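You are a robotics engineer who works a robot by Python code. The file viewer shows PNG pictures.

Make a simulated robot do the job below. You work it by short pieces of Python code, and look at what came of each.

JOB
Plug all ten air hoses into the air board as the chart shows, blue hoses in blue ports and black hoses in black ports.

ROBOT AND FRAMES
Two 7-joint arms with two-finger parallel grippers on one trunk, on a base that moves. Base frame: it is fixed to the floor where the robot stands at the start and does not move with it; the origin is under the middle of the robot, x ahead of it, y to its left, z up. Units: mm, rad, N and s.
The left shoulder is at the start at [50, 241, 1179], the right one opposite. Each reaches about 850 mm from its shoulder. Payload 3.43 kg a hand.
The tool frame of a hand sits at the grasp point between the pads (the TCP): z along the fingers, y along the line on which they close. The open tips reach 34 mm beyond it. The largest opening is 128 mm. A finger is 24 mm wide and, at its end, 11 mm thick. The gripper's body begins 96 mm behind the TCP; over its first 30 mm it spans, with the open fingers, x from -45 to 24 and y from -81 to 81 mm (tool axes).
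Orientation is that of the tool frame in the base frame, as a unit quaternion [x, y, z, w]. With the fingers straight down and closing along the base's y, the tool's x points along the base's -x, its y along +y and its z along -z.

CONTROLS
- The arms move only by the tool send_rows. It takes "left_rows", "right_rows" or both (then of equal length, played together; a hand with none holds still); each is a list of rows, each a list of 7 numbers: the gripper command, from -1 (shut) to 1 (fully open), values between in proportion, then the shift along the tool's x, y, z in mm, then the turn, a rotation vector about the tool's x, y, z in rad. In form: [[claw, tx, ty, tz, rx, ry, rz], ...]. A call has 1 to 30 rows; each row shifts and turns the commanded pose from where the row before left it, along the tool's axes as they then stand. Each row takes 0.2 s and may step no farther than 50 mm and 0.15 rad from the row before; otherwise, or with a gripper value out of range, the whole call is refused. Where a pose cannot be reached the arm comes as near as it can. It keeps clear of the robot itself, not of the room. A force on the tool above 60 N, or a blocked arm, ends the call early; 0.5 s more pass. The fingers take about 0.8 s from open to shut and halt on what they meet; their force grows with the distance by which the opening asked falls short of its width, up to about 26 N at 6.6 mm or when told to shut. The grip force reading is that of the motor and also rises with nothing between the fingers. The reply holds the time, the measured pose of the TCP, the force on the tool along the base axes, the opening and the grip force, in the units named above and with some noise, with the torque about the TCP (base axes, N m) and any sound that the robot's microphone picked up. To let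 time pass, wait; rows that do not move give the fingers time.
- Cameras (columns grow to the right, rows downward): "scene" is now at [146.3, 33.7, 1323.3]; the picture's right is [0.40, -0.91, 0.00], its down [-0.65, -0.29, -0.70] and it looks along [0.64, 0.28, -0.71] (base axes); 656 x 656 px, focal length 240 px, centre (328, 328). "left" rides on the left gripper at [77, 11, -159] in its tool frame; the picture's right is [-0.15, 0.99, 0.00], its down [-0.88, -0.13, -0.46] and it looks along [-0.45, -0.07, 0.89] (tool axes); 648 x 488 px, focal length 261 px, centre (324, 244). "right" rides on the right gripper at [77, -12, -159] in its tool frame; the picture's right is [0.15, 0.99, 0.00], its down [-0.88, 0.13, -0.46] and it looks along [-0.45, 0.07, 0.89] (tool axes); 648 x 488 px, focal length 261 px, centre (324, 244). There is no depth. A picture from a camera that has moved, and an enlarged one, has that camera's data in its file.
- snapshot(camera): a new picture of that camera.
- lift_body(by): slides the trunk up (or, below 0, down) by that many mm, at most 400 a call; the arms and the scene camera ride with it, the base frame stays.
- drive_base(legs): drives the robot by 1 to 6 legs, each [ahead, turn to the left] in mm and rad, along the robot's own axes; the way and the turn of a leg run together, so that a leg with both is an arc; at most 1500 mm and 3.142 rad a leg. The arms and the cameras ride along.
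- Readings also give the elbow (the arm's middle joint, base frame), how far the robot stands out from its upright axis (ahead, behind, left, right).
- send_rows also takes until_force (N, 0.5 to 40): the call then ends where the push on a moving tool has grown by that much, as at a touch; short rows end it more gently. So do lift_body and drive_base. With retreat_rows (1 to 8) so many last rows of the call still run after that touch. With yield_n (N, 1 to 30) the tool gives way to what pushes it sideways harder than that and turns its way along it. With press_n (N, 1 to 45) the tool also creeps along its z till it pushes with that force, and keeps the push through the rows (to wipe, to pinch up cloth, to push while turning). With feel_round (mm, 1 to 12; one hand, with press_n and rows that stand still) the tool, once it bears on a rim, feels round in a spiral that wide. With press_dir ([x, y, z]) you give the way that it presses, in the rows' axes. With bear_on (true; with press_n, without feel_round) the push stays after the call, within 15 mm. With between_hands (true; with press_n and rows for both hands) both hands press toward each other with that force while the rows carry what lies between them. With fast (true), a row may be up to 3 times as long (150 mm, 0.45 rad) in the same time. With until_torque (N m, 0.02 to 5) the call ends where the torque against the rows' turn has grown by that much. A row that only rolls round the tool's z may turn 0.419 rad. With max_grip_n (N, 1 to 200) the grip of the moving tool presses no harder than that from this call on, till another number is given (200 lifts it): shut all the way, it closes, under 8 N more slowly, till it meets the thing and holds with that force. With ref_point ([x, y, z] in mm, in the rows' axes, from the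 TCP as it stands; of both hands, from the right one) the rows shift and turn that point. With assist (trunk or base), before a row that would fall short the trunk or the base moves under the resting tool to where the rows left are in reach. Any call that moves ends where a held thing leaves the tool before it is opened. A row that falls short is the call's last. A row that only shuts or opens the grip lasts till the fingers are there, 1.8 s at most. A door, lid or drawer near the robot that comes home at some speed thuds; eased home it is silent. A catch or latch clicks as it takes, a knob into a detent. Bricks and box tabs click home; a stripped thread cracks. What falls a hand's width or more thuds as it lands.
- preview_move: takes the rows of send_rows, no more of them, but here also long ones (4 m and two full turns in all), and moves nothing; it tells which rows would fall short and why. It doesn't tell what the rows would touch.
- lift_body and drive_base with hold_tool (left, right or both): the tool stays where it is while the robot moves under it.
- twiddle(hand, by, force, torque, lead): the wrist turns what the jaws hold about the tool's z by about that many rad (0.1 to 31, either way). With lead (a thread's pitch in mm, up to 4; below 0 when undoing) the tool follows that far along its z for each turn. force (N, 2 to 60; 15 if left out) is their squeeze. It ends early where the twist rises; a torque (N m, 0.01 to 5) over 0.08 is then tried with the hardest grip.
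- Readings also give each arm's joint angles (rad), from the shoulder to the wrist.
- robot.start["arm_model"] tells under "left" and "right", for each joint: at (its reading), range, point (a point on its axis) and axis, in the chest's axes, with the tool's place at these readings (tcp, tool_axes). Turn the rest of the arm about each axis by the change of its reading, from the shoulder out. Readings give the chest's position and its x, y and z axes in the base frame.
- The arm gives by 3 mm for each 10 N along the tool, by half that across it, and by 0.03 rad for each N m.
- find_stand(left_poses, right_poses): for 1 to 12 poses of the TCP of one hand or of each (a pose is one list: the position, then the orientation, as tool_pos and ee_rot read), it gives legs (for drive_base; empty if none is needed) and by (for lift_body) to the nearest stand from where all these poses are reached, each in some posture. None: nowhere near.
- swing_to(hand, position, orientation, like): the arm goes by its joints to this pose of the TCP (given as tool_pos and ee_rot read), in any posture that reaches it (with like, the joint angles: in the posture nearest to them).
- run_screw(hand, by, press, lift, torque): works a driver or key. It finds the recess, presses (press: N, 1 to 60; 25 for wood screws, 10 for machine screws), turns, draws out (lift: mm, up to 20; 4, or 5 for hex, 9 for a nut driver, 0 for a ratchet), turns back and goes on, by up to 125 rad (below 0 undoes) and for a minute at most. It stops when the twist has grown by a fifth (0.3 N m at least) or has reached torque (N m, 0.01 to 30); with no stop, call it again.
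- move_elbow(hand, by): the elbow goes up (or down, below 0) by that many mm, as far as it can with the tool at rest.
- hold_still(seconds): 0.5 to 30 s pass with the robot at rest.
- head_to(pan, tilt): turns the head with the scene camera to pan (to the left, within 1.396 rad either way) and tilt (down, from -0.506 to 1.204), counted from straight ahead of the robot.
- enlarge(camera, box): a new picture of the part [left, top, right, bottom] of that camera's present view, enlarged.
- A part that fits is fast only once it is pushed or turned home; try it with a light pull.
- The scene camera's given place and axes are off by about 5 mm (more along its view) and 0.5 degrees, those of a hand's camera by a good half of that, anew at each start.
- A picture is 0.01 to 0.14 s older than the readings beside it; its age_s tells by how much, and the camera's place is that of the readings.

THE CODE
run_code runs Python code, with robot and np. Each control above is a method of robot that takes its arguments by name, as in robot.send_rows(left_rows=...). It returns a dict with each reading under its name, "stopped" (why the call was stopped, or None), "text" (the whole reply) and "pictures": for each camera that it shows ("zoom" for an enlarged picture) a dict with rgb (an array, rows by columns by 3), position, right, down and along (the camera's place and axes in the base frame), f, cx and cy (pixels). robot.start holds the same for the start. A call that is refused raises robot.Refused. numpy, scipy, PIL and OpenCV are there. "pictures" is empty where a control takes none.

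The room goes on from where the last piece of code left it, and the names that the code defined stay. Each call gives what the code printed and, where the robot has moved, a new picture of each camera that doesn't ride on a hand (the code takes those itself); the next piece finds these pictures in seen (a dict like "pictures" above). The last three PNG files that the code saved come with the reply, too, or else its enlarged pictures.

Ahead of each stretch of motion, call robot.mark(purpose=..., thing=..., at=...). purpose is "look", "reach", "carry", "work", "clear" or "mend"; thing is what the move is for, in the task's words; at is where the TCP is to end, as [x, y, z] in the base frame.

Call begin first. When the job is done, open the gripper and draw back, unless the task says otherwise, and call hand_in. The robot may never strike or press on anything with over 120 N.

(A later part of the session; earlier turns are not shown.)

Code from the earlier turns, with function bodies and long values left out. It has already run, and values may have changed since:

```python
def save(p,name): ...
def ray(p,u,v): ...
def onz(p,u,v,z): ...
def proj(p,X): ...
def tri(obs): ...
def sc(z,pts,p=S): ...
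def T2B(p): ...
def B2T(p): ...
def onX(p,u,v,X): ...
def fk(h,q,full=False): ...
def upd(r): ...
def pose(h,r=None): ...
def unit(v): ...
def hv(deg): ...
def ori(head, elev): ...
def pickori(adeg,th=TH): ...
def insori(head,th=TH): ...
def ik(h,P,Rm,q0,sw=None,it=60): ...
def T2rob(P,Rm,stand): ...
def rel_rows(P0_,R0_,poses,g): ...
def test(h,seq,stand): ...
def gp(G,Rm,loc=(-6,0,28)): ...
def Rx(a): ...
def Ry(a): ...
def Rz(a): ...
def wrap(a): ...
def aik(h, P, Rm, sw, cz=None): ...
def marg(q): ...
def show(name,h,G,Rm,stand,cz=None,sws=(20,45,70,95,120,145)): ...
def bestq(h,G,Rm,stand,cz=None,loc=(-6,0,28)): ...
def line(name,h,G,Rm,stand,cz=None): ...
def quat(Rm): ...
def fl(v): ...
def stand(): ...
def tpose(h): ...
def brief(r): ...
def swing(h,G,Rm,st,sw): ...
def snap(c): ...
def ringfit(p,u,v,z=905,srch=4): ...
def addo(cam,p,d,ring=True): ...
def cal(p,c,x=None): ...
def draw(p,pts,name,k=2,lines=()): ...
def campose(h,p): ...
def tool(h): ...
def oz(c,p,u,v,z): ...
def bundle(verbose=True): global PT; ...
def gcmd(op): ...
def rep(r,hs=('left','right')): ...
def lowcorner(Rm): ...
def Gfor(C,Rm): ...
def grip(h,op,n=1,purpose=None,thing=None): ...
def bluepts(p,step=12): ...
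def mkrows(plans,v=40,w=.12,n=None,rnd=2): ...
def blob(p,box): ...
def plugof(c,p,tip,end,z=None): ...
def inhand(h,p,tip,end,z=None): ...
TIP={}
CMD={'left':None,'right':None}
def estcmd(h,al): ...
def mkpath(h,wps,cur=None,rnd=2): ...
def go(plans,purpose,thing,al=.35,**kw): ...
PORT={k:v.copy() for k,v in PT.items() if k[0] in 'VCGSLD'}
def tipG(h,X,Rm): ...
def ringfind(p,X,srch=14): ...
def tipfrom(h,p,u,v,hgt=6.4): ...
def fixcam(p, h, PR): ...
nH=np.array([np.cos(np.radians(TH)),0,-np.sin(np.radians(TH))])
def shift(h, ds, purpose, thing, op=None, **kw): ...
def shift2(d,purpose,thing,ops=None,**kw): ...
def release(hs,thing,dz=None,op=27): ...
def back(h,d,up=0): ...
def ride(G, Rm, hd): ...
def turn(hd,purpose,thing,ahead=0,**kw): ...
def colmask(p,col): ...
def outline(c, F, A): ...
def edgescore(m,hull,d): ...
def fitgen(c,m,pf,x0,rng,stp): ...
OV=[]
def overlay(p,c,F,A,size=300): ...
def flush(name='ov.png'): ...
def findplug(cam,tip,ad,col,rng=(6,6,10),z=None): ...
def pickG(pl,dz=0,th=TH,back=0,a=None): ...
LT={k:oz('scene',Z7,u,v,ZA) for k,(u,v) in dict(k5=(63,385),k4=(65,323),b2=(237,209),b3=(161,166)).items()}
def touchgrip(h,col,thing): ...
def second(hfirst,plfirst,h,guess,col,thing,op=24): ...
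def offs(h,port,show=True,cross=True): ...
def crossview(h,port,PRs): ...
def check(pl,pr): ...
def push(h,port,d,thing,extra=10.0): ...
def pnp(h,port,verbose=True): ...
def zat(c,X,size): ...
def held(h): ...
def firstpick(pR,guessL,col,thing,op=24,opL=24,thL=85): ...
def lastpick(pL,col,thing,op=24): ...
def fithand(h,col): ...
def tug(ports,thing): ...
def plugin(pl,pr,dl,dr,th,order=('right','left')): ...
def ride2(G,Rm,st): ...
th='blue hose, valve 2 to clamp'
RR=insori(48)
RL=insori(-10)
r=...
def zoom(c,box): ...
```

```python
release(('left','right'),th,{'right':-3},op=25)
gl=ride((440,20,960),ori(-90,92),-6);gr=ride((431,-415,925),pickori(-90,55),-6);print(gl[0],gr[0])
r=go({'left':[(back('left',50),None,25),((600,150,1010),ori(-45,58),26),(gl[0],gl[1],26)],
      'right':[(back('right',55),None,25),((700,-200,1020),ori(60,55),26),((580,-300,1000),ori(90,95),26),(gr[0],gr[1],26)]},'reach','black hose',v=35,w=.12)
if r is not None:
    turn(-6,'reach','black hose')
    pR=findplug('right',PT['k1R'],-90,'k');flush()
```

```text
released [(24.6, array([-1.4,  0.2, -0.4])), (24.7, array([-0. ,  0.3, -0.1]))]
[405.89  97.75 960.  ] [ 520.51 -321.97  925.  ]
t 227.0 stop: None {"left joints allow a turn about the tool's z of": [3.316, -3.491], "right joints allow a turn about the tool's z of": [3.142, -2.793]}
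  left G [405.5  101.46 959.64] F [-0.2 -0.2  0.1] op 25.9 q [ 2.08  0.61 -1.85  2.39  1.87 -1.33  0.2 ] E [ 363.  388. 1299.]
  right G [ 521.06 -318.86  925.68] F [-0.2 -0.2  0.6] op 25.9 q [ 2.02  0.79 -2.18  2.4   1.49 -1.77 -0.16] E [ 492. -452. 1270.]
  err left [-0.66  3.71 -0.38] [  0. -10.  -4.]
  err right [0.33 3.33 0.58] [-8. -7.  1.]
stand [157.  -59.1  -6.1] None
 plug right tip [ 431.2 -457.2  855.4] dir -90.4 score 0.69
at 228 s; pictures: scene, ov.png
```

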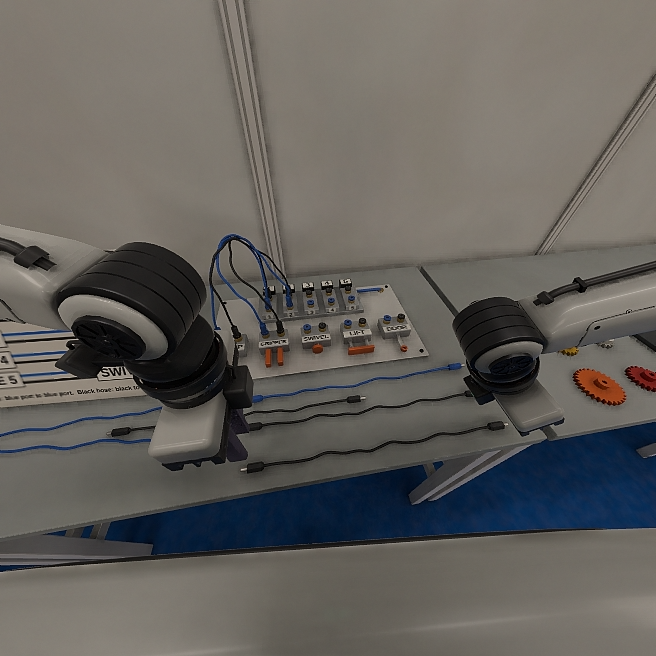

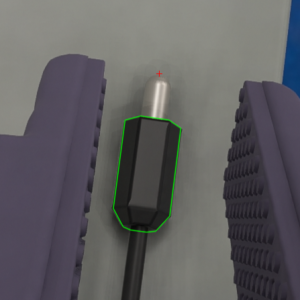

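```python
pL=firstpick(pR,(PT['k1L'],90),'k','black hose',op=26,opL=26)
if pL is not None and np.linalg.norm(pL[0]-PT['k1L'])<15: lastpick(pL,'k','black hose',op=26)
flush()
```

```text
touch right True corner [ 431.1 -423.   850.4] F [0.1 0.1 1.2]
right opening 14.3 grip 26.2 F [ 0.3  0.1 -0.3] None
 in hand right face ahead of corner 19.0 side 0.2 yaw 4.3 score 0.42 tip [16.74 -0.87 51.52]
t 234.6 stop: None {"left joints allow a turn about the tool's z of": [3.316, -1.745], "right joints allow a turn about the tool's z of": [3.665, -2.094]}
  right G [ 433.03 -410.01  903.35] F [ 0.5 -0.4 -0.5] op 14.3 q [ 2.02  1.42 -2.08  2.32  1.58 -1.48 -0.8 ] E [ 206. -613. 1197.]
  left G [435.09  18.73 879.97] F [ 0.2 -0.5 -0.6] op 25.9 q [ 1.84 -0.1  -2.08  1.89  1.96 -1.64  0.35] E [ 522.   93. 1250.]
  err right [ 1.5  -0.97  0.31] [ 4.  1. -1.]
  err left [ 0.19  0.56 -0.18] [-3.  2.  0.]
 plug left tip [435.5  58.  855.4] dir 89.4 score 0.70
 touch left True corner [433.9  25.7 850.6] F [-0.1 -0.9 -0.4]
left opening 14.8 grip 25.6 F [-0.5  0.6  0.4] None
 in hand left face ahead of corner 17.9 side 0.3 yaw -2.6 score 0.46 tip [16.    0.97 50.76]
at 238 s; pictures: scene, ov.png
```

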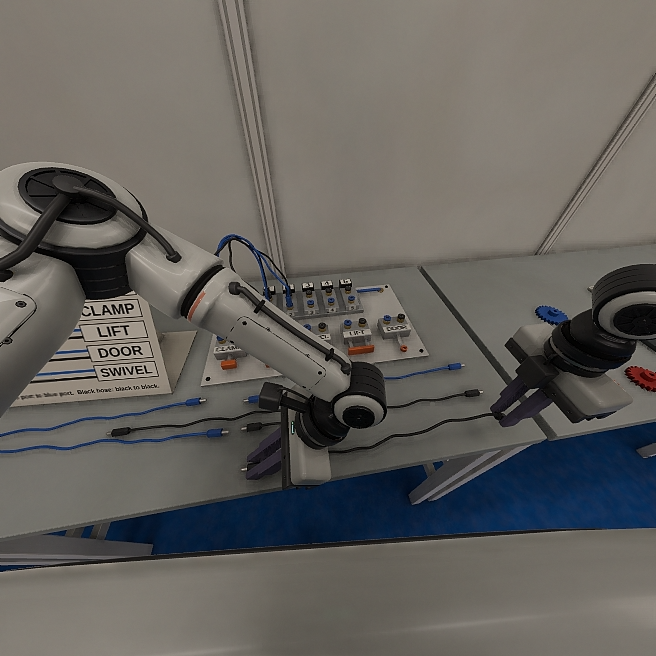

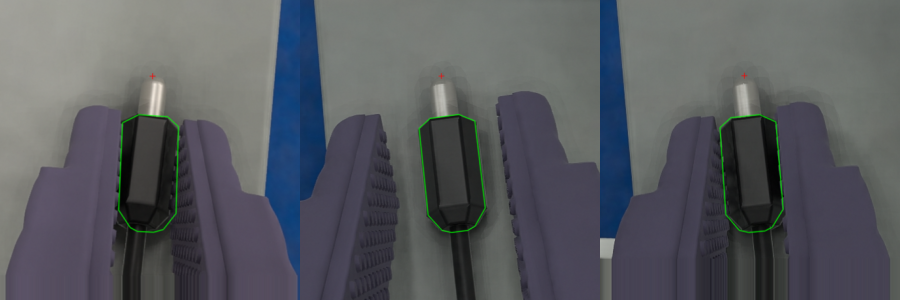

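```python
th='black hose, valve 4 to door'
RR=insori(35);RL=insori(-6)
r=go({'left':[((450,5,930),ori(-88,118),0),((560,-100,1020),ori(-50,70),0),((750,-165,1020),insori(-10),0),(tipG('left',PORT['V4k']+[-8,0,45],RL),RL,0),(tipG('left',PORT['V4k']+[0,0,7.5],RL),RL,0)],
      'right':[((480,-400,960),ori(80,74),0),((600,-375,1020),ori(52,50),0),(tipG('right',PORT['Dk']+[-8,-4,55],RR),RR,0),(tipG('right',PORT['Dk']+[0,1,7.5],RR),RR,0)]},'carry',th,v=32,w=.11)
if r is not None: D=check('V4k','Dk')
```

```text
t 243.4 stop: None {"left joints allow a turn about the tool's z of": [4.712, -2.269], "right joints allow a turn about the tool's z of": [3.665, -2.793]}
  left G [ 859.1  -176.04  937.5 ] F [-0.8 -0.1 -0.6] op 14.8 q [ 1.7  -0.07 -2.07  1.13  0.95 -0.96  1.58] E [ 533.  104. 1207.]
  right G [ 717.66 -340.24  939.57] F [-0.4 -0.1 -0.2] op 14.3 q [ 1.8   1.13 -2.09  1.81  1.75 -0.37 -0.19] E [ 296. -590. 1199.]
  err left [-0.1  -4.4  -1.65] [ 0. -2. -8.]
  err right [ 0.5  -2.42 -0.86] [ 6. -1.  0.]
 offset left V4k [-0.38 -3.88  4.21] tilt [ 0.1 -0. ]
 pnp right ['Dk', 'Db', 'Lk', 'Lb', 'Sk', 'Sb'] shift [ 0.22 -2.59 -1.35] sd [0.58 0.68 0.47] res 0.2
 offset right Dk [ 0.75 -3.7   5.41] tilt [0.  0.4]
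at 243 s; pictures: scene, a.png, b.png
```

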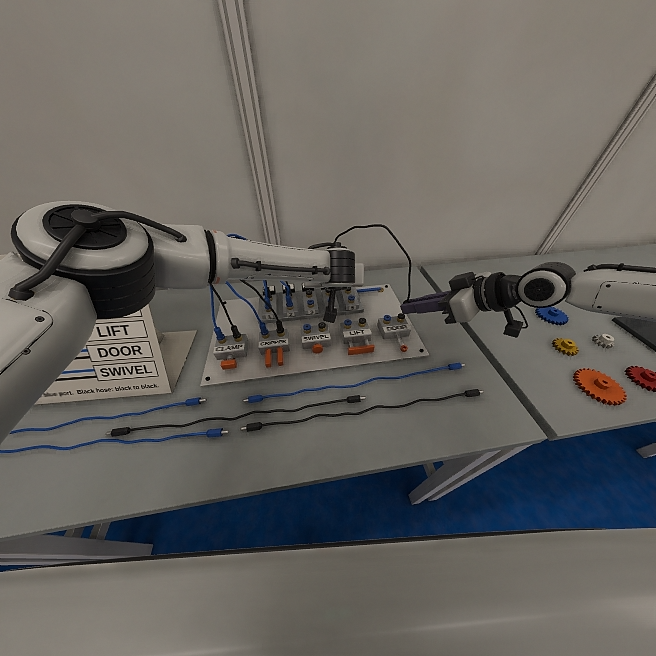

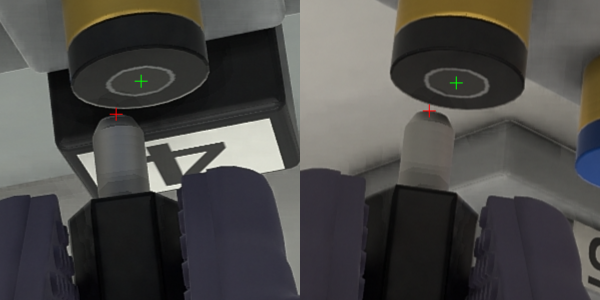

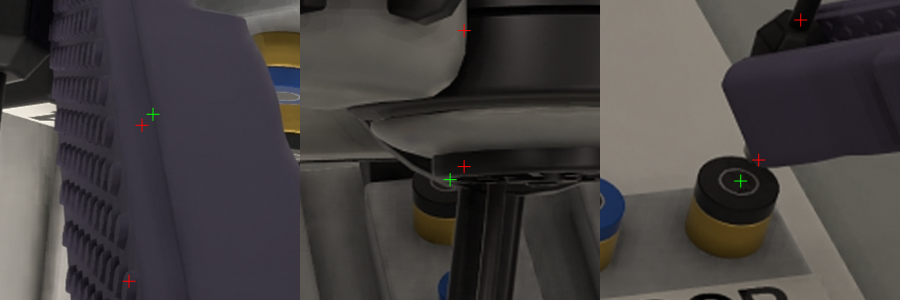

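```python
def centre_plug(pl,pr,D,th,bias=None,order=('right','left')):
    ports={'left':pl,'right':pr};bias=bias or {}
    D={h:D[h]+np.array(bias.get(h,(0,0,0)),float) for h in D}
    far=[h for h in D if np.linalg.norm(D[h][:2])>2.2]
    if far:
        rows={}
        for h in far:
            P,Rm=tool(h);d=-D[h].copy();d[2]=min(0,4-D[h][2]);rows[h+'_rows']=[[-1.]+fl(Rm.T@d*k)+[0,0,0] for k in (.6,.4)];CMD[h]=None
        robot.mark(purpose='carry',thing=th,at=fl(T2B(P+d)));upd(robot.send_rows(**rows))
        for h in D: D[h]=offs(h,ports[h],show=False)[1]+np.array(bias.get(h,(0,0,0)),float)
        if max(np.linalg.norm(D[h][:2]) for h in D)>2.5: print('still off');flush();return False
    return plugin(pl,pr,D['left'],D['right'],th,order)
print(centre_plug('V4k','Dk',D,th,{'left':(0,.3,0)},order=('left','right')))
```

```text
offset left V4k [0.16 0.23 5.46] tilt [ 0.1 -0.1]
 pnp right ['Dk', 'Db', 'Lk', 'Lb', 'Sk', 'Sb'] shift [ 0.28 -2.67 -0.58] sd [0.57 0.66 0.46] res 0.4
 offset right Dk [0.77 0.98 3.77] tilt [-0.1  0.4]
push left V4k stop None heard snap F [-3.   2.2 12. ]
 offset left V4k [  0.08   0.18 -14.44] tilt [ 1.  -0.1]
push right Dk stop None heard snap F [-1.2 -5.  13.5]
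 pnp right ['Db', 'Lk', 'Lb', 'Sk', 'Sb'] shift [ 0.69 -2.09 -0.13] sd [0.66 1.04 0.48] res 0.3
 offset right Dk [  0.5   -0.07 -14.37] tilt [1.1 0.3]
tug left F [-1.6  1.6 -1. ]
 offset left V4k [ -0.05   0.22 -14.47] tilt [-0.2  0.1]
tug right F [ 6.3  0.3 -8.6]
 pnp right ['Db', 'Lk', 'Lb', 'Sk', 'Sb'] shift [ 0.52 -1.79 -0.58] sd [0.64 1.04 0.5 ] res 0.3
 offset right Dk [  0.62   0.24 -14.53] tilt [-0.3 -0.1]
True
at 251 s; pictures: scene, ov.png
```

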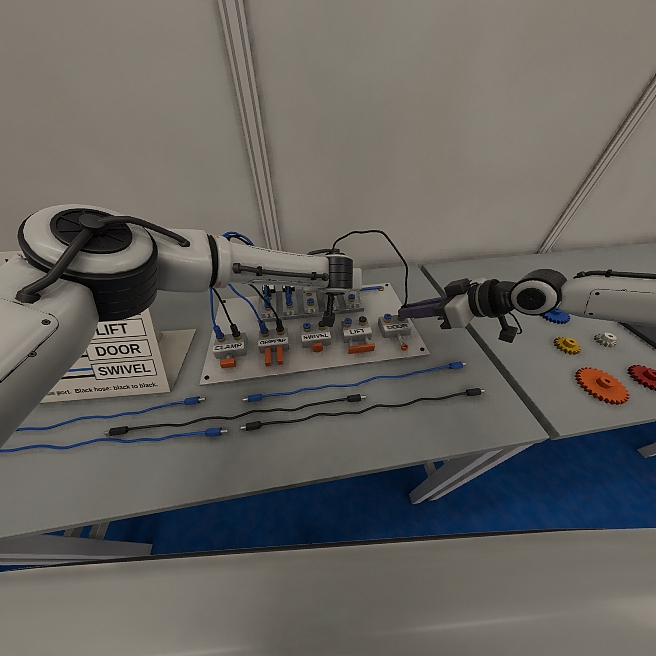

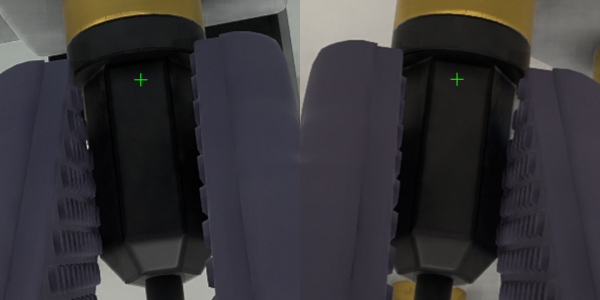

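```python
release(('left','right'),th,{'right':-4},op=25)
r=go({'left':[(back('left',60),None,25),((690,-150,1020),ori(-15,50),26),((590,-70,1010),ori(-60,75),26),((567,15,940),ori(-90,92),26)],
      'right':[(back('right',50),None,25),((625,-405,1000),ori(55,70),26),((575,-412,925),pickori(-90,55),26)]},'reach','blue hose',v=35,w=.12)
if r is not None:
    pR=findplug('right',(574.7,-449.9),-90,'b');flush();save(zat('scene',(780,-140,980),230),'a.png')
```

```text
released [(24.4, array([ 0. , -0.3, -0.4])), (24.6, array([ 0.6, -1.1,  0.6]))]
t 255.9 stop: None {"left joints allow a turn about the tool's z of": [2.793, -3.491], "right joints allow a turn about the tool's z of": [3.491, -2.443]}
  left G [567.56  13.84 941.68] F [-1.5  0.   0.4] op 25.6 q [ 1.93  0.58 -1.9   1.95  1.8  -1.38 -0.16] E [ 504.  297. 1270.]
  right G [ 576.91 -413.49  923.64] F [-1.  -0.3 -0.7] op 25.7 q [ 1.99  0.56 -2.22  1.84  1.5  -1.62 -0.51] E [ 413. -483. 1280.]
  err left [ 0.57 -1.23  1.7 ] [2. 1. 3.]
  err right [ 1.61 -1.36 -1.41] [-5. -9.  4.]
 plug right tip [ 574.1 -450.5  855.4] dir -88.9 score 0.82
at 256 s; pictures: scene, ov.png, a.png
```

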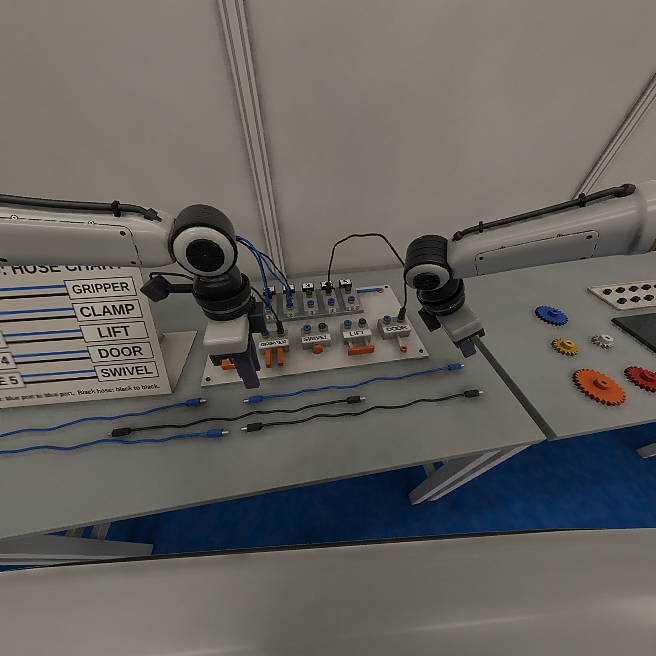

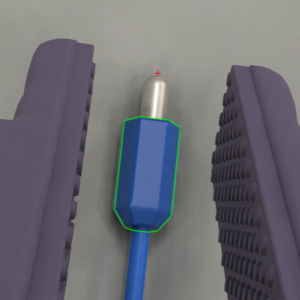

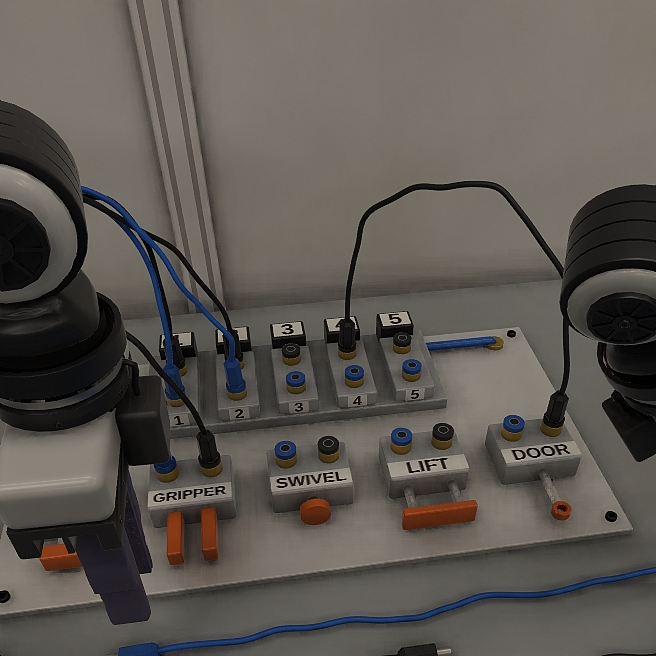

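```python
pL=firstpick(pR,(PT['b1L'],90),'b','blue hose',op=26,opL=25)
if pL is not None and np.linalg.norm(pL[0]-PT['b1L'])<15: lastpick(pL,'b','blue hose',op=25)
flush()
```

```text
touch right True corner [ 577.6 -418.9  849.2] F [-0.5  0.5 -0.1]
right opening 14.6 grip 25.6 F [ 0.   0.1 -0.4] None
 in hand right face ahead of corner 17.9 side 0.4 yaw -0.3 score 0.61 tip [15.95  0.49 50.85]
t 261.7 stop: None {"left joints allow a turn about the tool's z of": [2.967, -3.142], "right joints allow a turn about the tool's z of": [4.014, -1.92]}
  right G [ 571.3  -402.83  902.46] F [-0.3 -0.  -0.1] op 14.6 q [ 1.88  1.   -2.01  1.8   1.7  -1.37 -0.95] E [ 324. -574. 1227.]
  left G [567.41  22.93 880.87] F [-0.7 -0.4 -0.1] op 25.6 q [ 1.78 -0.01 -2.12  1.52  1.81 -1.74 -0.06] E [ 531.  121. 1234.]
  err right [-1.86 -0.39 -0.57] [ 4.  1. -1.]
  err left [ 0.58 -1.63  0.65] [3. 0. 4.]
 plug left tip [567.1  64.8 855.4] dir 90.7 score 0.82
 touch left True corner [568.2  31.9 851.2] F [-0.3  0.2  1.5]
left opening 14.6 grip 26.0 F [ 0.1 -1.1 -0.2] None
 in hand left face ahead of corner 19.4 side 0.3 yaw 0.7 score 0.58 tip [17.12  0.08 51.7 ]
at 265 s; pictures: scene, ov.png
```

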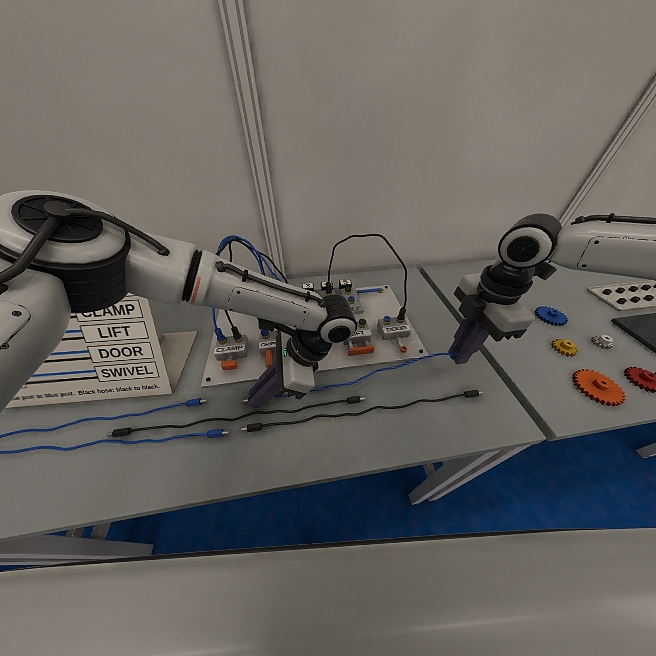

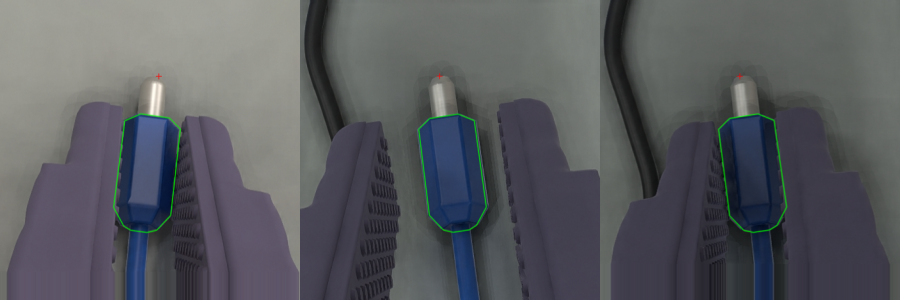

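```python
th='blue hose, valve 4 to door'
RR=insori(20);RL=insori(-6)
r=go({'left':[((570,10,930),ori(-88,118),0),((600,-95,1010),ori(-50,70),0),((730,-165,1005),insori(-10),0),(tipG('left',PORT['V4b']+[-8,0,42],RL),RL,0),(tipG('left',PORT['V4b']+[0,1,7.5],RL),RL,0)],
      'right':[((580,-390,960),ori(72,74),0),((630,-330,1005),ori(38,50),0),(tipG('right',PORT['Db']+[-14,-3,48],RR),RR,0),(tipG('right',PORT['Db']+[0,2.5,7.5],RR),RR,0)]},'carry',th,v=32,w=.11)
if r is not None: D=check('V4b','Db')
```

```text
t 270.2 stop: None {"left joints allow a turn about the tool's z of": [2.793, -2.269], "right joints allow a turn about the tool's z of": [3.665, -4.538]}
  left G [ 813.73 -169.61  938.66] F [ 0.   0.  -0.3] op 14.6 q [ 1.72  0.   -2.03  1.36  0.85 -1.09  1.72] E [ 536.  124. 1217.]
  right G [ 715.05 -297.39  939.38] F [ 0.7 -0.7 -1.5] op 14.5 q [ 1.62  1.04 -1.9   2.02  0.76 -0.63  0.96] E [ 319. -579. 1185.]
  err left [-0.3   0.41 -1.82] [-7.  1.  0.]
  err right [-2.34  0.69  0.17] [ 4.  4. -2.]
 offset left V4b [-0.37  1.55  4.59] tilt [-0.  -0.4]
 offset right Db [-1.88  0.93  6.21] tilt [-0.2  0.1]
at 270 s; pictures: scene, a.png, b.png
```

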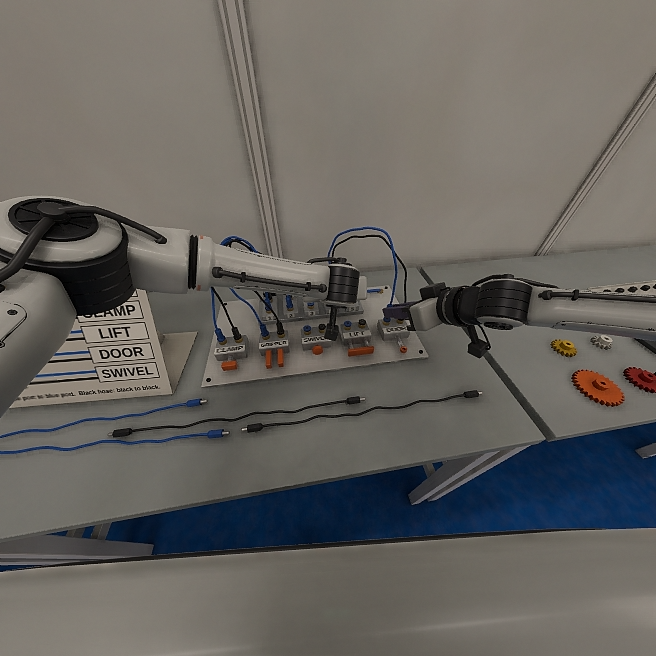

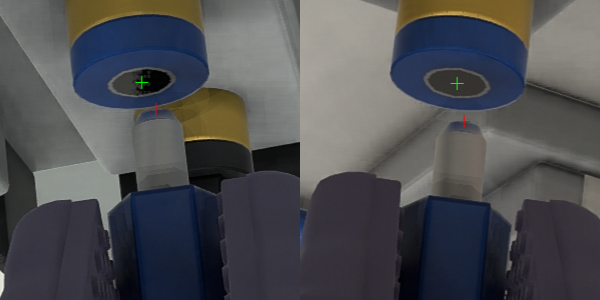

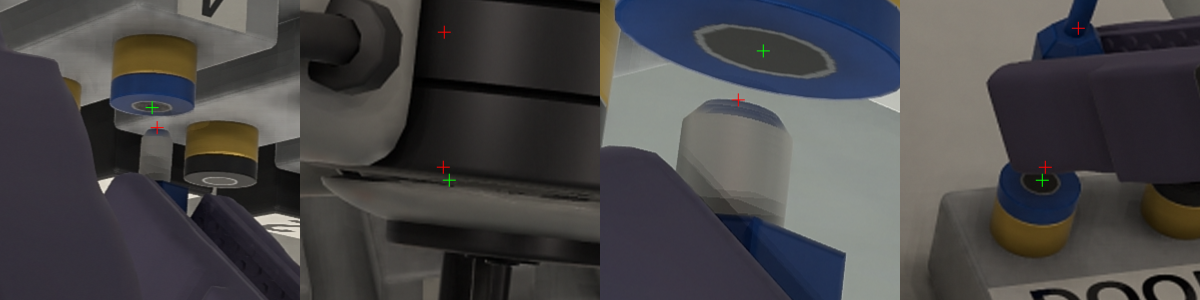

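```python
print(centre_plug('V4b','Db',D,th,{'right':(0.1,-.3,0)},order=('left','right')))
```

```text
push left V4b stop None heard snap F [-2.8  1.7 13.6]
 offset left V4b [  0.43   0.02 -14.38] tilt [ 0.8 -0.4]
push right Db stop None heard snap F [-2.6 -3.7 12.5]
 offset right Db [ -0.03   0.08 -14.26] tilt [0.8 0.1]
tug left F [-1.4  2.5 -3.7]
 offset left V4b [  0.23   0.16 -14.11] tilt [-0.7 -0. ]
tug right F [ 1.9 -0.6 -7.6]
 offset right Db [ -0.18  -0.04 -14.34] tilt [-0.8 -0.1]
True
at 276 s; pictures: scene, ov.png
```

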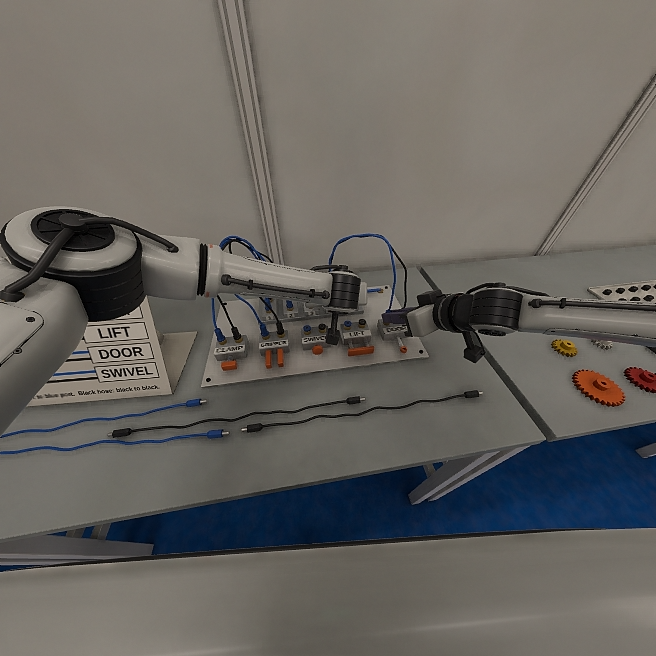

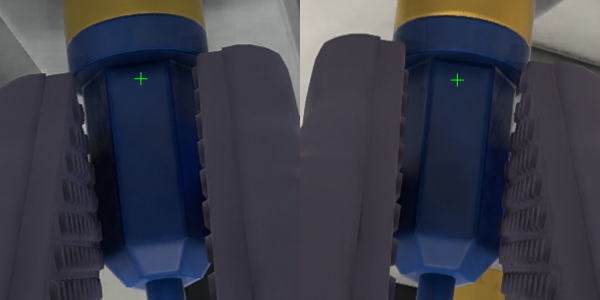

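```python
release(('left','right'),th,{'right':-3.5,'left':-1.5},op=25)
r=go({'left':[(back('left',55),None,25),((660,-145,1015),ori(-18,52),25),((550,-65,1000),ori(-62,77),24),((508,15,935),ori(-90,92),24)],
      'right':[(back('right',50),None,25),((600,-380,1000),ori(48,70),26),((504,-412,925),pickori(-90,55),26)]},'reach','black hose',v=35,w=.12)
if r is not None:
    pR=findplug('right',(503.5,-451),-90,'k');flush();save(zat('scene',(780,-170,980),200),'a.png')
```

```text
released [(24.6, array([0.2, 0.9, 0.2])), (24.4, array([ 0.4, -0. , -0.6]))]
t 281.7 stop: None {"left joints allow a turn about the tool's z of": [2.967, -3.316], "right joints allow a turn about the tool's z of": [3.316, -2.618]}
  left G [508.34  16.73 931.59] F [-0.6 -0.2 -0.3] op 24.6 q [ 1.92  0.62 -1.88  2.18  1.75 -1.36  0.03] E [ 498.  313. 1263.]
  right G [ 503.28 -412.45  925.52] F [ 0.9 -0.1 -0.1] op 25.5 q [ 2.03  0.68 -2.21  2.14  1.49 -1.68 -0.33] E [ 386. -510. 1279.]
  err left [ 0.17  1.81 -3.43] [-3. -5.  1.]
  err right [-0.89 -0.36  0.49] [-3. -5.  2.]
 plug right tip [ 503.5 -450.3  855.4] dir -89.7 score 0.66
at 282 s; pictures: scene, ov.png, a.png
```

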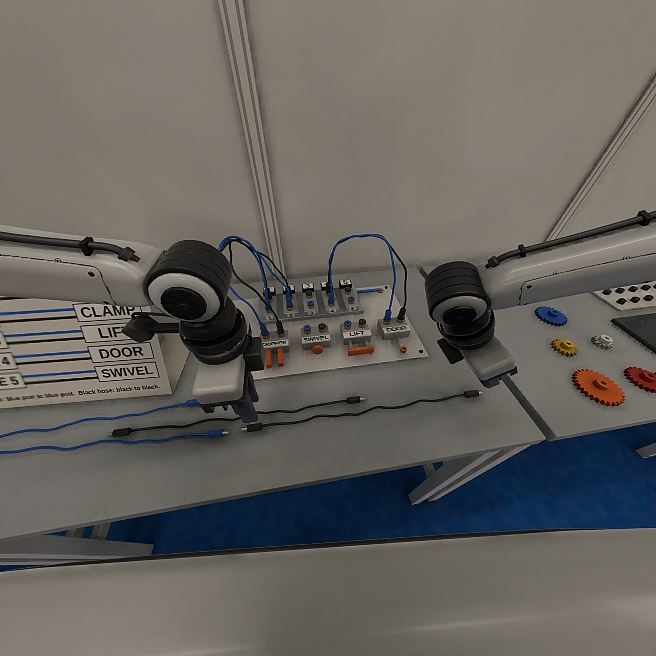

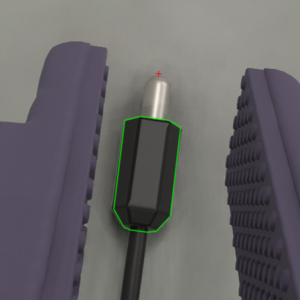

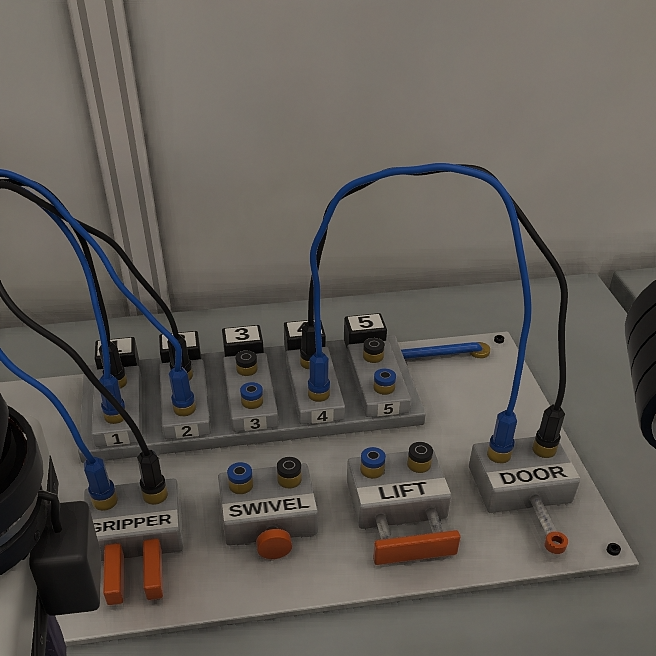

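```python
pL=firstpick(pR,(PT['k2L'],90),'k','black hose',op=26,opL=24)
if pL is not None and np.linalg.norm(pL[0]-PT['k2L'])<15: lastpick(pL,'k','black hose',op=24)
flush()
th='black hose, valve 3 to lift'
RR=insori(28);RL=insori(-5)
if held('left') and held('right'):
    r=go({'left':[((512,10,930),ori(-88,118),0),((570,-70,1010),ori(-50,70),0),((720,-112,1010),insori(-8),0),(tipG('left',PORT['V3k']+[-20,0,50],RL),RL,0),(tipG('left',PORT['V3k']+[0,0,8],RL),RL,0)],
      'right':[((520,-385,960),ori(75,74),0),((600,-305,1010),ori(45,50),0),(tipG('right',PORT['Lk']+[-16,-5,55],RR),RR,0),(tipG('right',PORT['Lk']+[0,2,7.5],RR),RR,0)]},'carry',th,v=32,w=.11)
    if r is not None: D=check('V3k','Lk')
```

```text
touch right True corner [ 502.9 -419.1  849.2] F [-0.4 -0.2 -0.1]
right opening 14.7 grip 25.9 F [-0.8  0.4 -0.8] None
 in hand right face ahead of corner 18.9 side 0.2 yaw 3.0 score 0.45 tip [16.64 -0.49 51.43]
t 287.7 stop: None {"left joints allow a turn about the tool's z of": [3.142, -2.967], "right joints allow a turn about the tool's z of": [3.84, -2.094]}
  right G [ 503.18 -400.7   902.5 ] F [-0.7  0.5  0.2] op 14.7 q [ 1.96  1.18 -2.05  2.09  1.63 -1.39 -0.82] E [ 271. -595. 1225.]
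  left G [509.56  24.25 880.57] F [-0.9  0.2  0.2] op 24.6 q [ 1.79 -0.01 -2.08  1.72  1.84 -1.73  0.14] E [ 530.  120. 1236.]
  err right [-0.23  1.62 -0.48] [-2. -4. -5.]
  err left [1.32 0.5  0.42] [-2. -7. -1.]
 plug left tip [507.   66.9 855.4] dir 89.5 score 0.59
 touch left True corner [508.1  35.7 850.4] F [ 0.6 -0.2  0.3]
left opening 14.7 grip 26.0 F [-0.9 -0.   0. ] None
 in hand left face ahead of corner 16.6 side -0.0 yaw -1.4 score 0.44 tip [15.02  0.33 49.94]
t 296.7 stop: None {"left joints allow a turn about the tool's z of": [4.887, -2.443], "right joints allow a turn about the tool's z of": [3.491, -4.712]}
  left G [ 862.84 -112.18  934.73] F [ 0.2  0.1 -0.2] op 14.7 q [ 1.67  0.14 -2.    1.31  0.83 -1.    1.59] E [ 540.  165. 1203.]
  right G [ 717.3  -230.41  940.68] F [-0.4 -0.7  0.3] op 14.6 q [ 1.65  0.9  -1.92  2.    0.79 -0.6   0.95] E [ 359. -555. 1188.]
  err left [ 3.12  1.03 -3.57] [ 0.  3. -5.]
  err right [-0.86  2.12  0.42] [-1. -2. -4.]
 offset left V3k [2.52 1.05 2.88] tilt [-0.3 -0.1]
 offset right Lk [0.21 1.56 7.26] tilt [ 0.2 -0. ]
at 297 s; pictures: scene, ov.png, a.png, b.png
```

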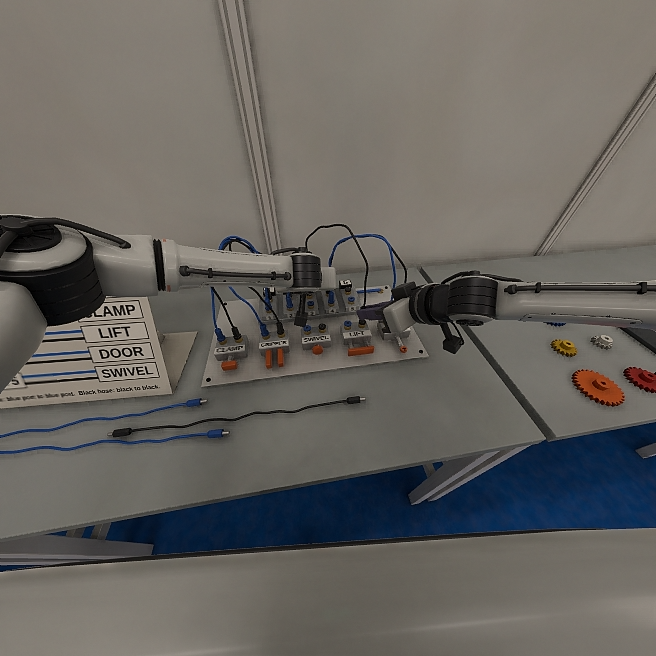

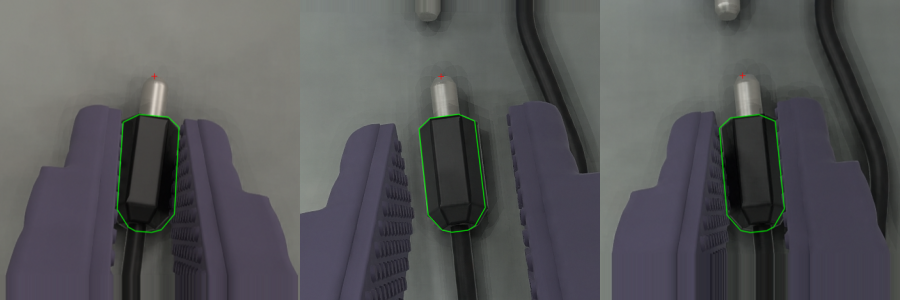

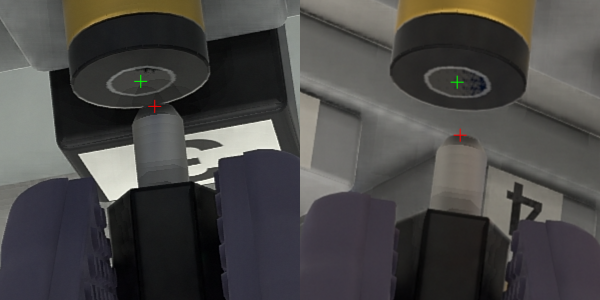

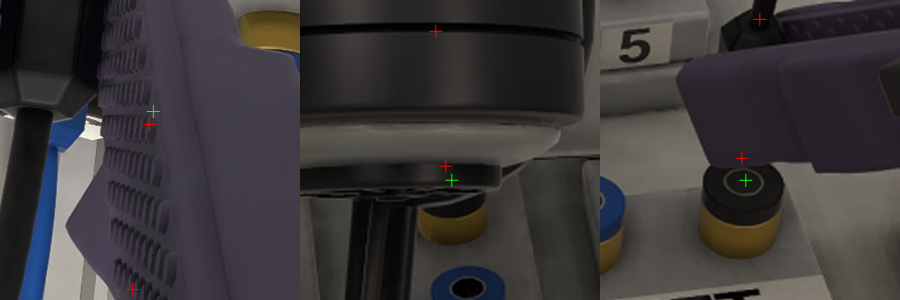

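```python
print(centre_plug('V3k','Lk',D,th,{'left':(0,.3,0)},order=('left','right')))
```

```text
offset left V3k [-0.9  -0.81  3.53] tilt [-0.3 -0.1]
 offset right Lk [0.89 1.09 7.24] tilt [ 0.2 -0. ]
push left V3k stop None heard snap F [-4.4  1.6 15.6]
 offset left V3k [  0.87  -0.17 -13.83] tilt [ 0.9 -0.2]
push right Lk stop None heard snap F [-0.9 -3.7 10.6]
 offset right Lk [  0.3   -0.17 -14.3 ] tilt [1.3 0.1]
tug left F [ 0.9  2.  -5.8]
 offset left V3k [  1.05  -0.99 -14.04] tilt [-0.5  0. ]
tug right F [ 0.9 -0.6 -2.7]
 offset right Lk [  0.19  -0.13 -14.34] tilt [-0.2 -0.3]
True
at 304 s; pictures: scene, ov.png
```

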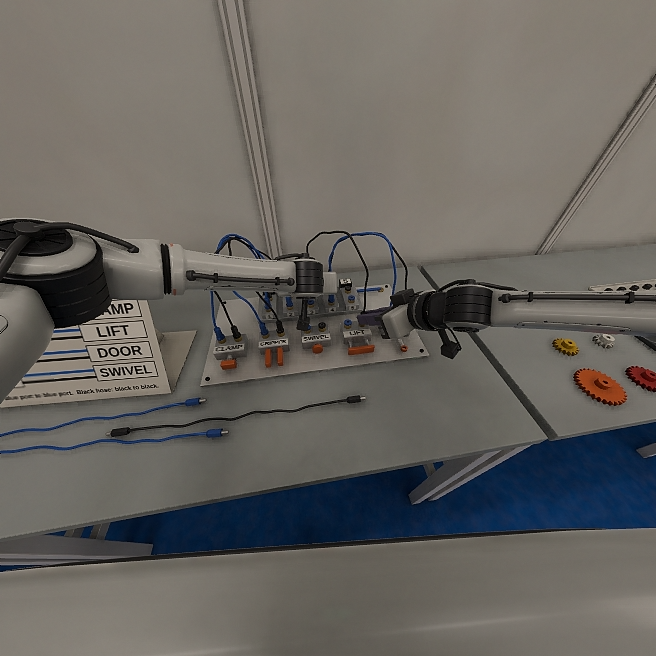

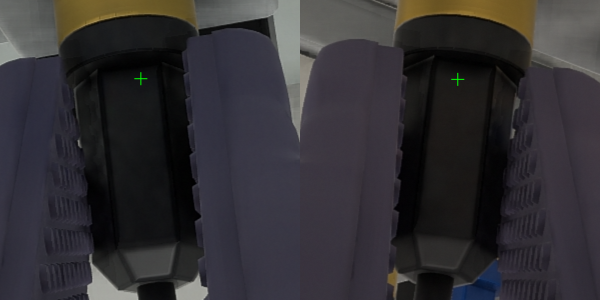

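```python
release(('left','right'),th,{'right':-1.5,'left':-2.5},op=25)
gl=ride((270,465,990),ori(-95,90),38);gr=ride((506,122,930),pickori(-94,57),38);print(gl[0],gr[0])
r=go({'left':[(back('left',60),None,25),((680,-105,1020),ori(-12,48),25),((570,10,1020),ori(-70,70),25),(gl[0],gl[1],25)],
      'right':[(back('right',50),None,25),((610,-280,1000),ori(35,62),24),((560,-230,980),ori(40,100),24),(gr[0],gr[1],24)]},'reach','blue hose',v=35,w=.12)
if r is not None:
    turn(38,'reach','blue hose')
    pR=findplug('right',PT['b2R'],-94,'b');flush();save(snap('right'),'a.png')
```

```text
released [(24.9, array([ 0.2,  0. , -0.4])), (24.7, array([-0. , -0.4,  0. ]))]
[603.44 237.73 990.  ] [ 533.4  -172.68  930.  ]
t 310.9 stop: None {"left joints allow a turn about the tool's z of": [1.222, -4.538], "right joints allow a turn about the tool's z of": [2.967, -3.316]}
  left G [600.66 238.9  991.55] F [ 0.8 -1.2  0.1] op 24.9 q [ 2.    1.2  -1.84  1.89  1.76 -1.65 -1.64] E [ 385.  440. 1224.]
  right G [ 531.41 -174.55  927.83] F [ 0.  -0.6 -0.5] op 24.7 q [ 1.83  0.   -2.02  1.3   2.14 -1.78  0.31] E [ 481. -320. 1248.]
  err left [-2.84  1.04  1.59] [ 5. -2.  2.]
  err right [-1.89 -1.69 -2.23] [-6.  4.  3.]
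stand [152.1 -56.6  38.2] None
 plug right tip [504.9  84.9 855.4] dir -94.8 score 0.86
at 313 s; pictures: scene, ov.png, a.png
```

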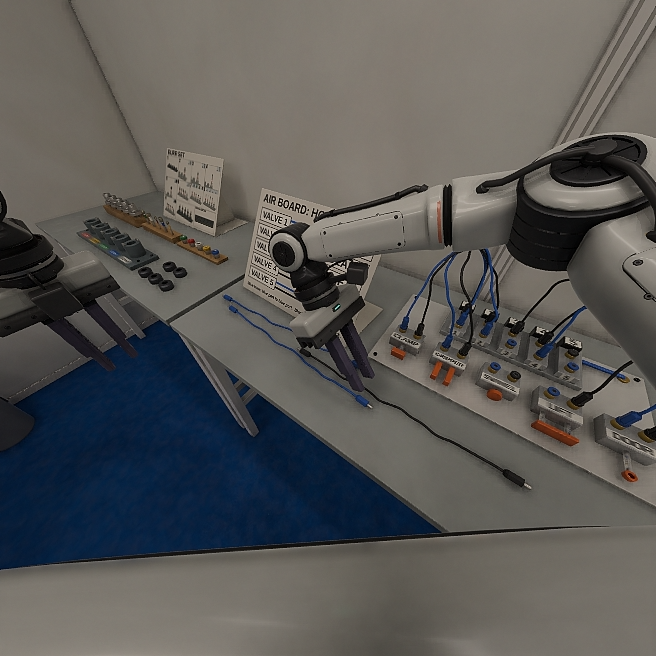

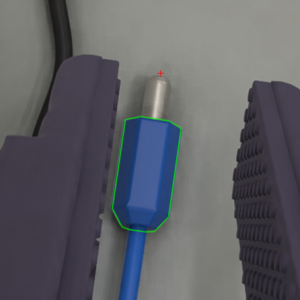

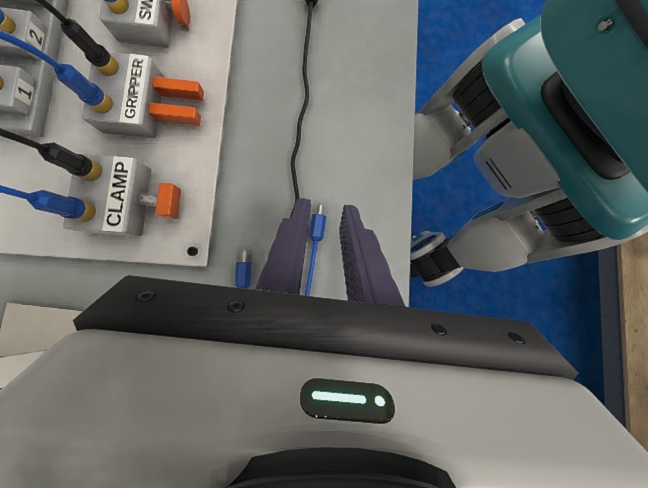

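```python
pL=firstpick(pR,(LT['b2'],88),'b','blue hose',op=24,opL=22,thL=66);flush()
save(zat('left',LT['b2']-hv(88)*25,170),'a.png')
```

```text
touch right True corner [509.  114.7 848.8] F [-0.3 -0.2  0.2]
right opening 14.8 grip 26.1 F [0.7 0.7 0.1] None
 in hand right face ahead of corner 18.2 side 0.4 yaw -0.3 score 0.66 tip [16.14  0.47 51.01]
t 321.6 stop: None {"left joints allow a turn about the tool's z of": [1.571, -4.538], "right joints allow a turn about the tool's z of": [2.793, -3.491]}
  right G [507.75 135.53 903.11] F [-0.4 -0.2  0.1] op 14.8 q [ 1.95  0.4  -2.01  1.92  1.82 -1.2   0.57] E [ 624. -132. 1273.]
  left G [546.16 559.18 880.88] F [-0.4  0.2 -0.5] op 22.6 q [ 1.67  0.22 -2.1   1.01  1.21 -1.29 -1.32] E [ 258.  390. 1192.]
  err right [-1.03  2.72  0.1 ] [ 2.  5. -3.]
  err left [0.19 0.3  0.7 ] [-1. -7. -2.]
 plug left tip [548.3 598.7 855.4] dir 85.4 score 0.78
at 322 s; pictures: scene, ov.png, a.png
```

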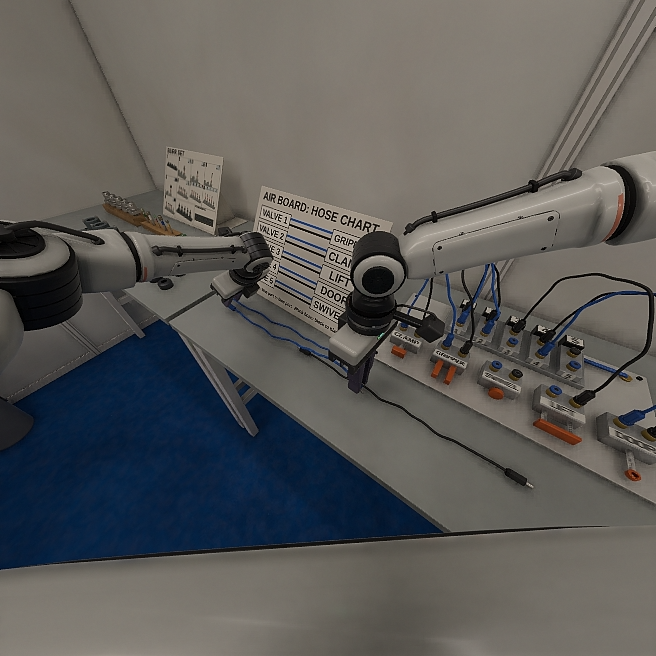

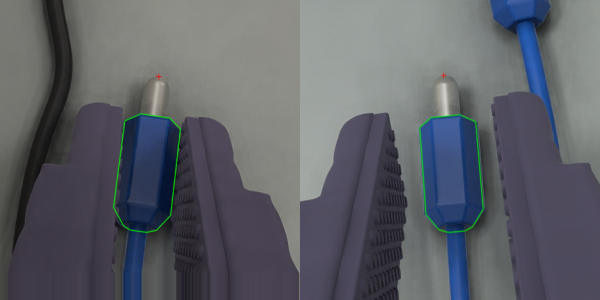

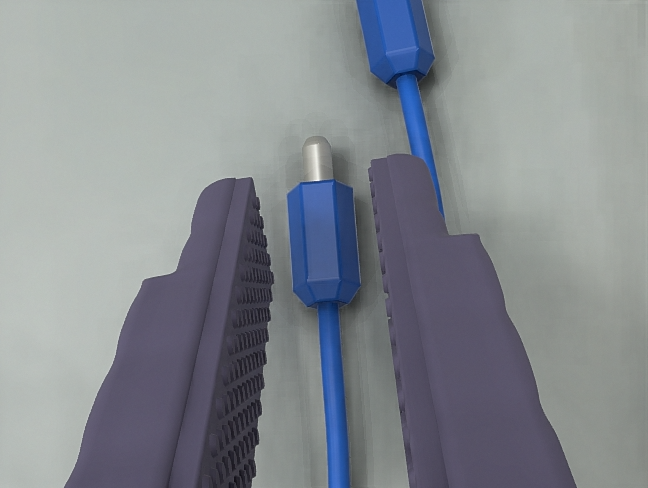

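```python
lastpick(pL,'b','blue hose',op=21);flush()
th='blue hose, valve 3 to lift'
gl=ride((630,-70,1030),insori(-15),-6);gr=ride((610,-250,1030),insori(35),-6);print(gl[0],gr[0])
if held('left'):
    r=go({'left':[((540,548,920),ori(-92,124),0),((500,430,1010),ori(-48,76),0),(gl[0],gl[1],0)],
      'right':[((515,135,950),ori(86,78),0),((560,125,1010),ori(82,52),0),(gr[0],gr[1],0)]},'carry',th,v=35,w=.12)
    if r is not None: turn(-6,'carry',th)
```

```text
touch left True corner [547.4 566.2 851. ] F [-0.  -0.1 -0.3]
left opening 14.8 grip 26.0 F [-0.5 -0.3 -0.4] None
 in hand left face ahead of corner 19.8 side 0.2 yaw -1.1 score 0.64 tip [17.41  0.45 51.94]
[ 504.09  266.92 1030.  ] [ 615.21  123.92 1030.  ]
t 330.7 stop: None {"left joints allow a turn about the tool's z of": [5.76, -1.92], "right joints allow a turn about the tool's z of": [2.443, -3.665]}
  left G [ 503.29  268.19 1029.25] F [0.2 0.7 0.4] op 14.8 q [ 1.8   0.49 -1.7   2.33  0.84 -1.54  1.75] E [ 186.  433. 1242.]
  right G [ 614.05  126.06 1030.33] F [-0.6 -0.3 -0.3] op 14.7 q [ 2.05  1.24 -2.03  2.34  1.26 -0.66  0.56] E [ 605. -377. 1226.]
  err left [-0.83  1.54 -0.55] [-7.  5. -4.]
  err right [-0.99  2.06  0.62] [-3.  8.  4.]
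stand [154.7 -56.5  -5.8] None
at 333 s; pictures: scene, ov.png
```

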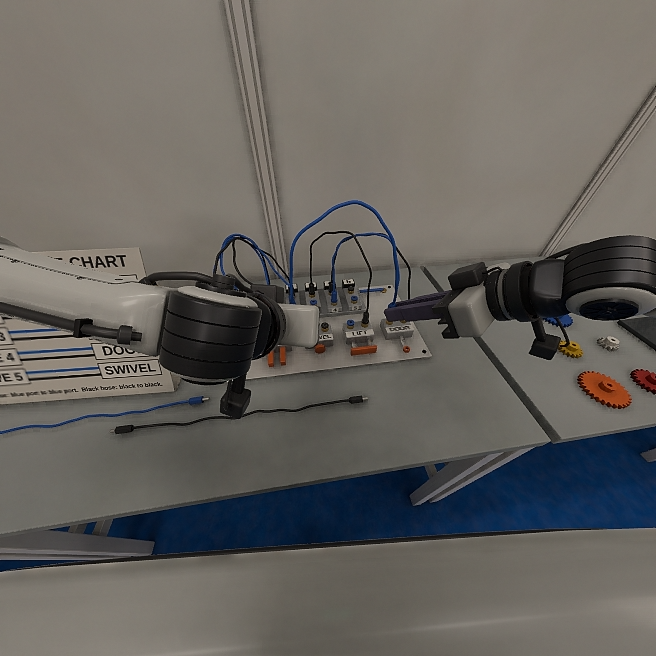

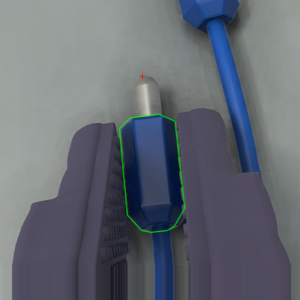

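```python
RR=insori(28);RL=insori(-8)
r=go({'left':[((730,-108,1015),insori(-10),0),(tipG('left',PORT['V3b']+[-12,0,50],RL),RL,0),(tipG('left',PORT['V3b']+[0,0,9],RL),RL,0)],
      'right':[((660,-225,1015),insori(30),0),(tipG('right',PORT['Lb']+[-16,-5,52],RR),RR,0),(tipG('right',PORT['Lb']+[0,1,8],RR),RR,0)]},'carry',th,v=25,w=.11)
if r is not None: D=check('V3b','Lb')
```

```text
t 336.1 stop: None {"left joints allow a turn about the tool's z of": [5.061, -2.618], "right joints allow a turn about the tool's z of": [3.491, -4.887]}
  left G [ 814.85 -113.13  944.1 ] F [-0.2 -0.4 -0.1] op 14.8 q [ 1.58  0.24 -1.82  1.53  0.68 -1.17  1.55] E [ 539.  201. 1181.]
  right G [ 718.27 -196.05  938.95] F [-0.5 -0.3  0. ] op 14.7 q [ 1.68  0.81 -1.96  2.    0.72 -0.64  1.09] E [ 384. -540. 1200.]
  err left [0.42 0.02 1.68] [-2. -1. -2.]
  err right [ 0.14 -0.61 -1.03] [-1.  4.  4.]
 offset left V3b [ 1.24 -1.22  8.76] tilt [-0.  -0.1]
 offset right Lb [ 0.01 -0.71  7.56] tilt [-0.  -0.1]
at 336 s; pictures: scene, a.png, b.png
```

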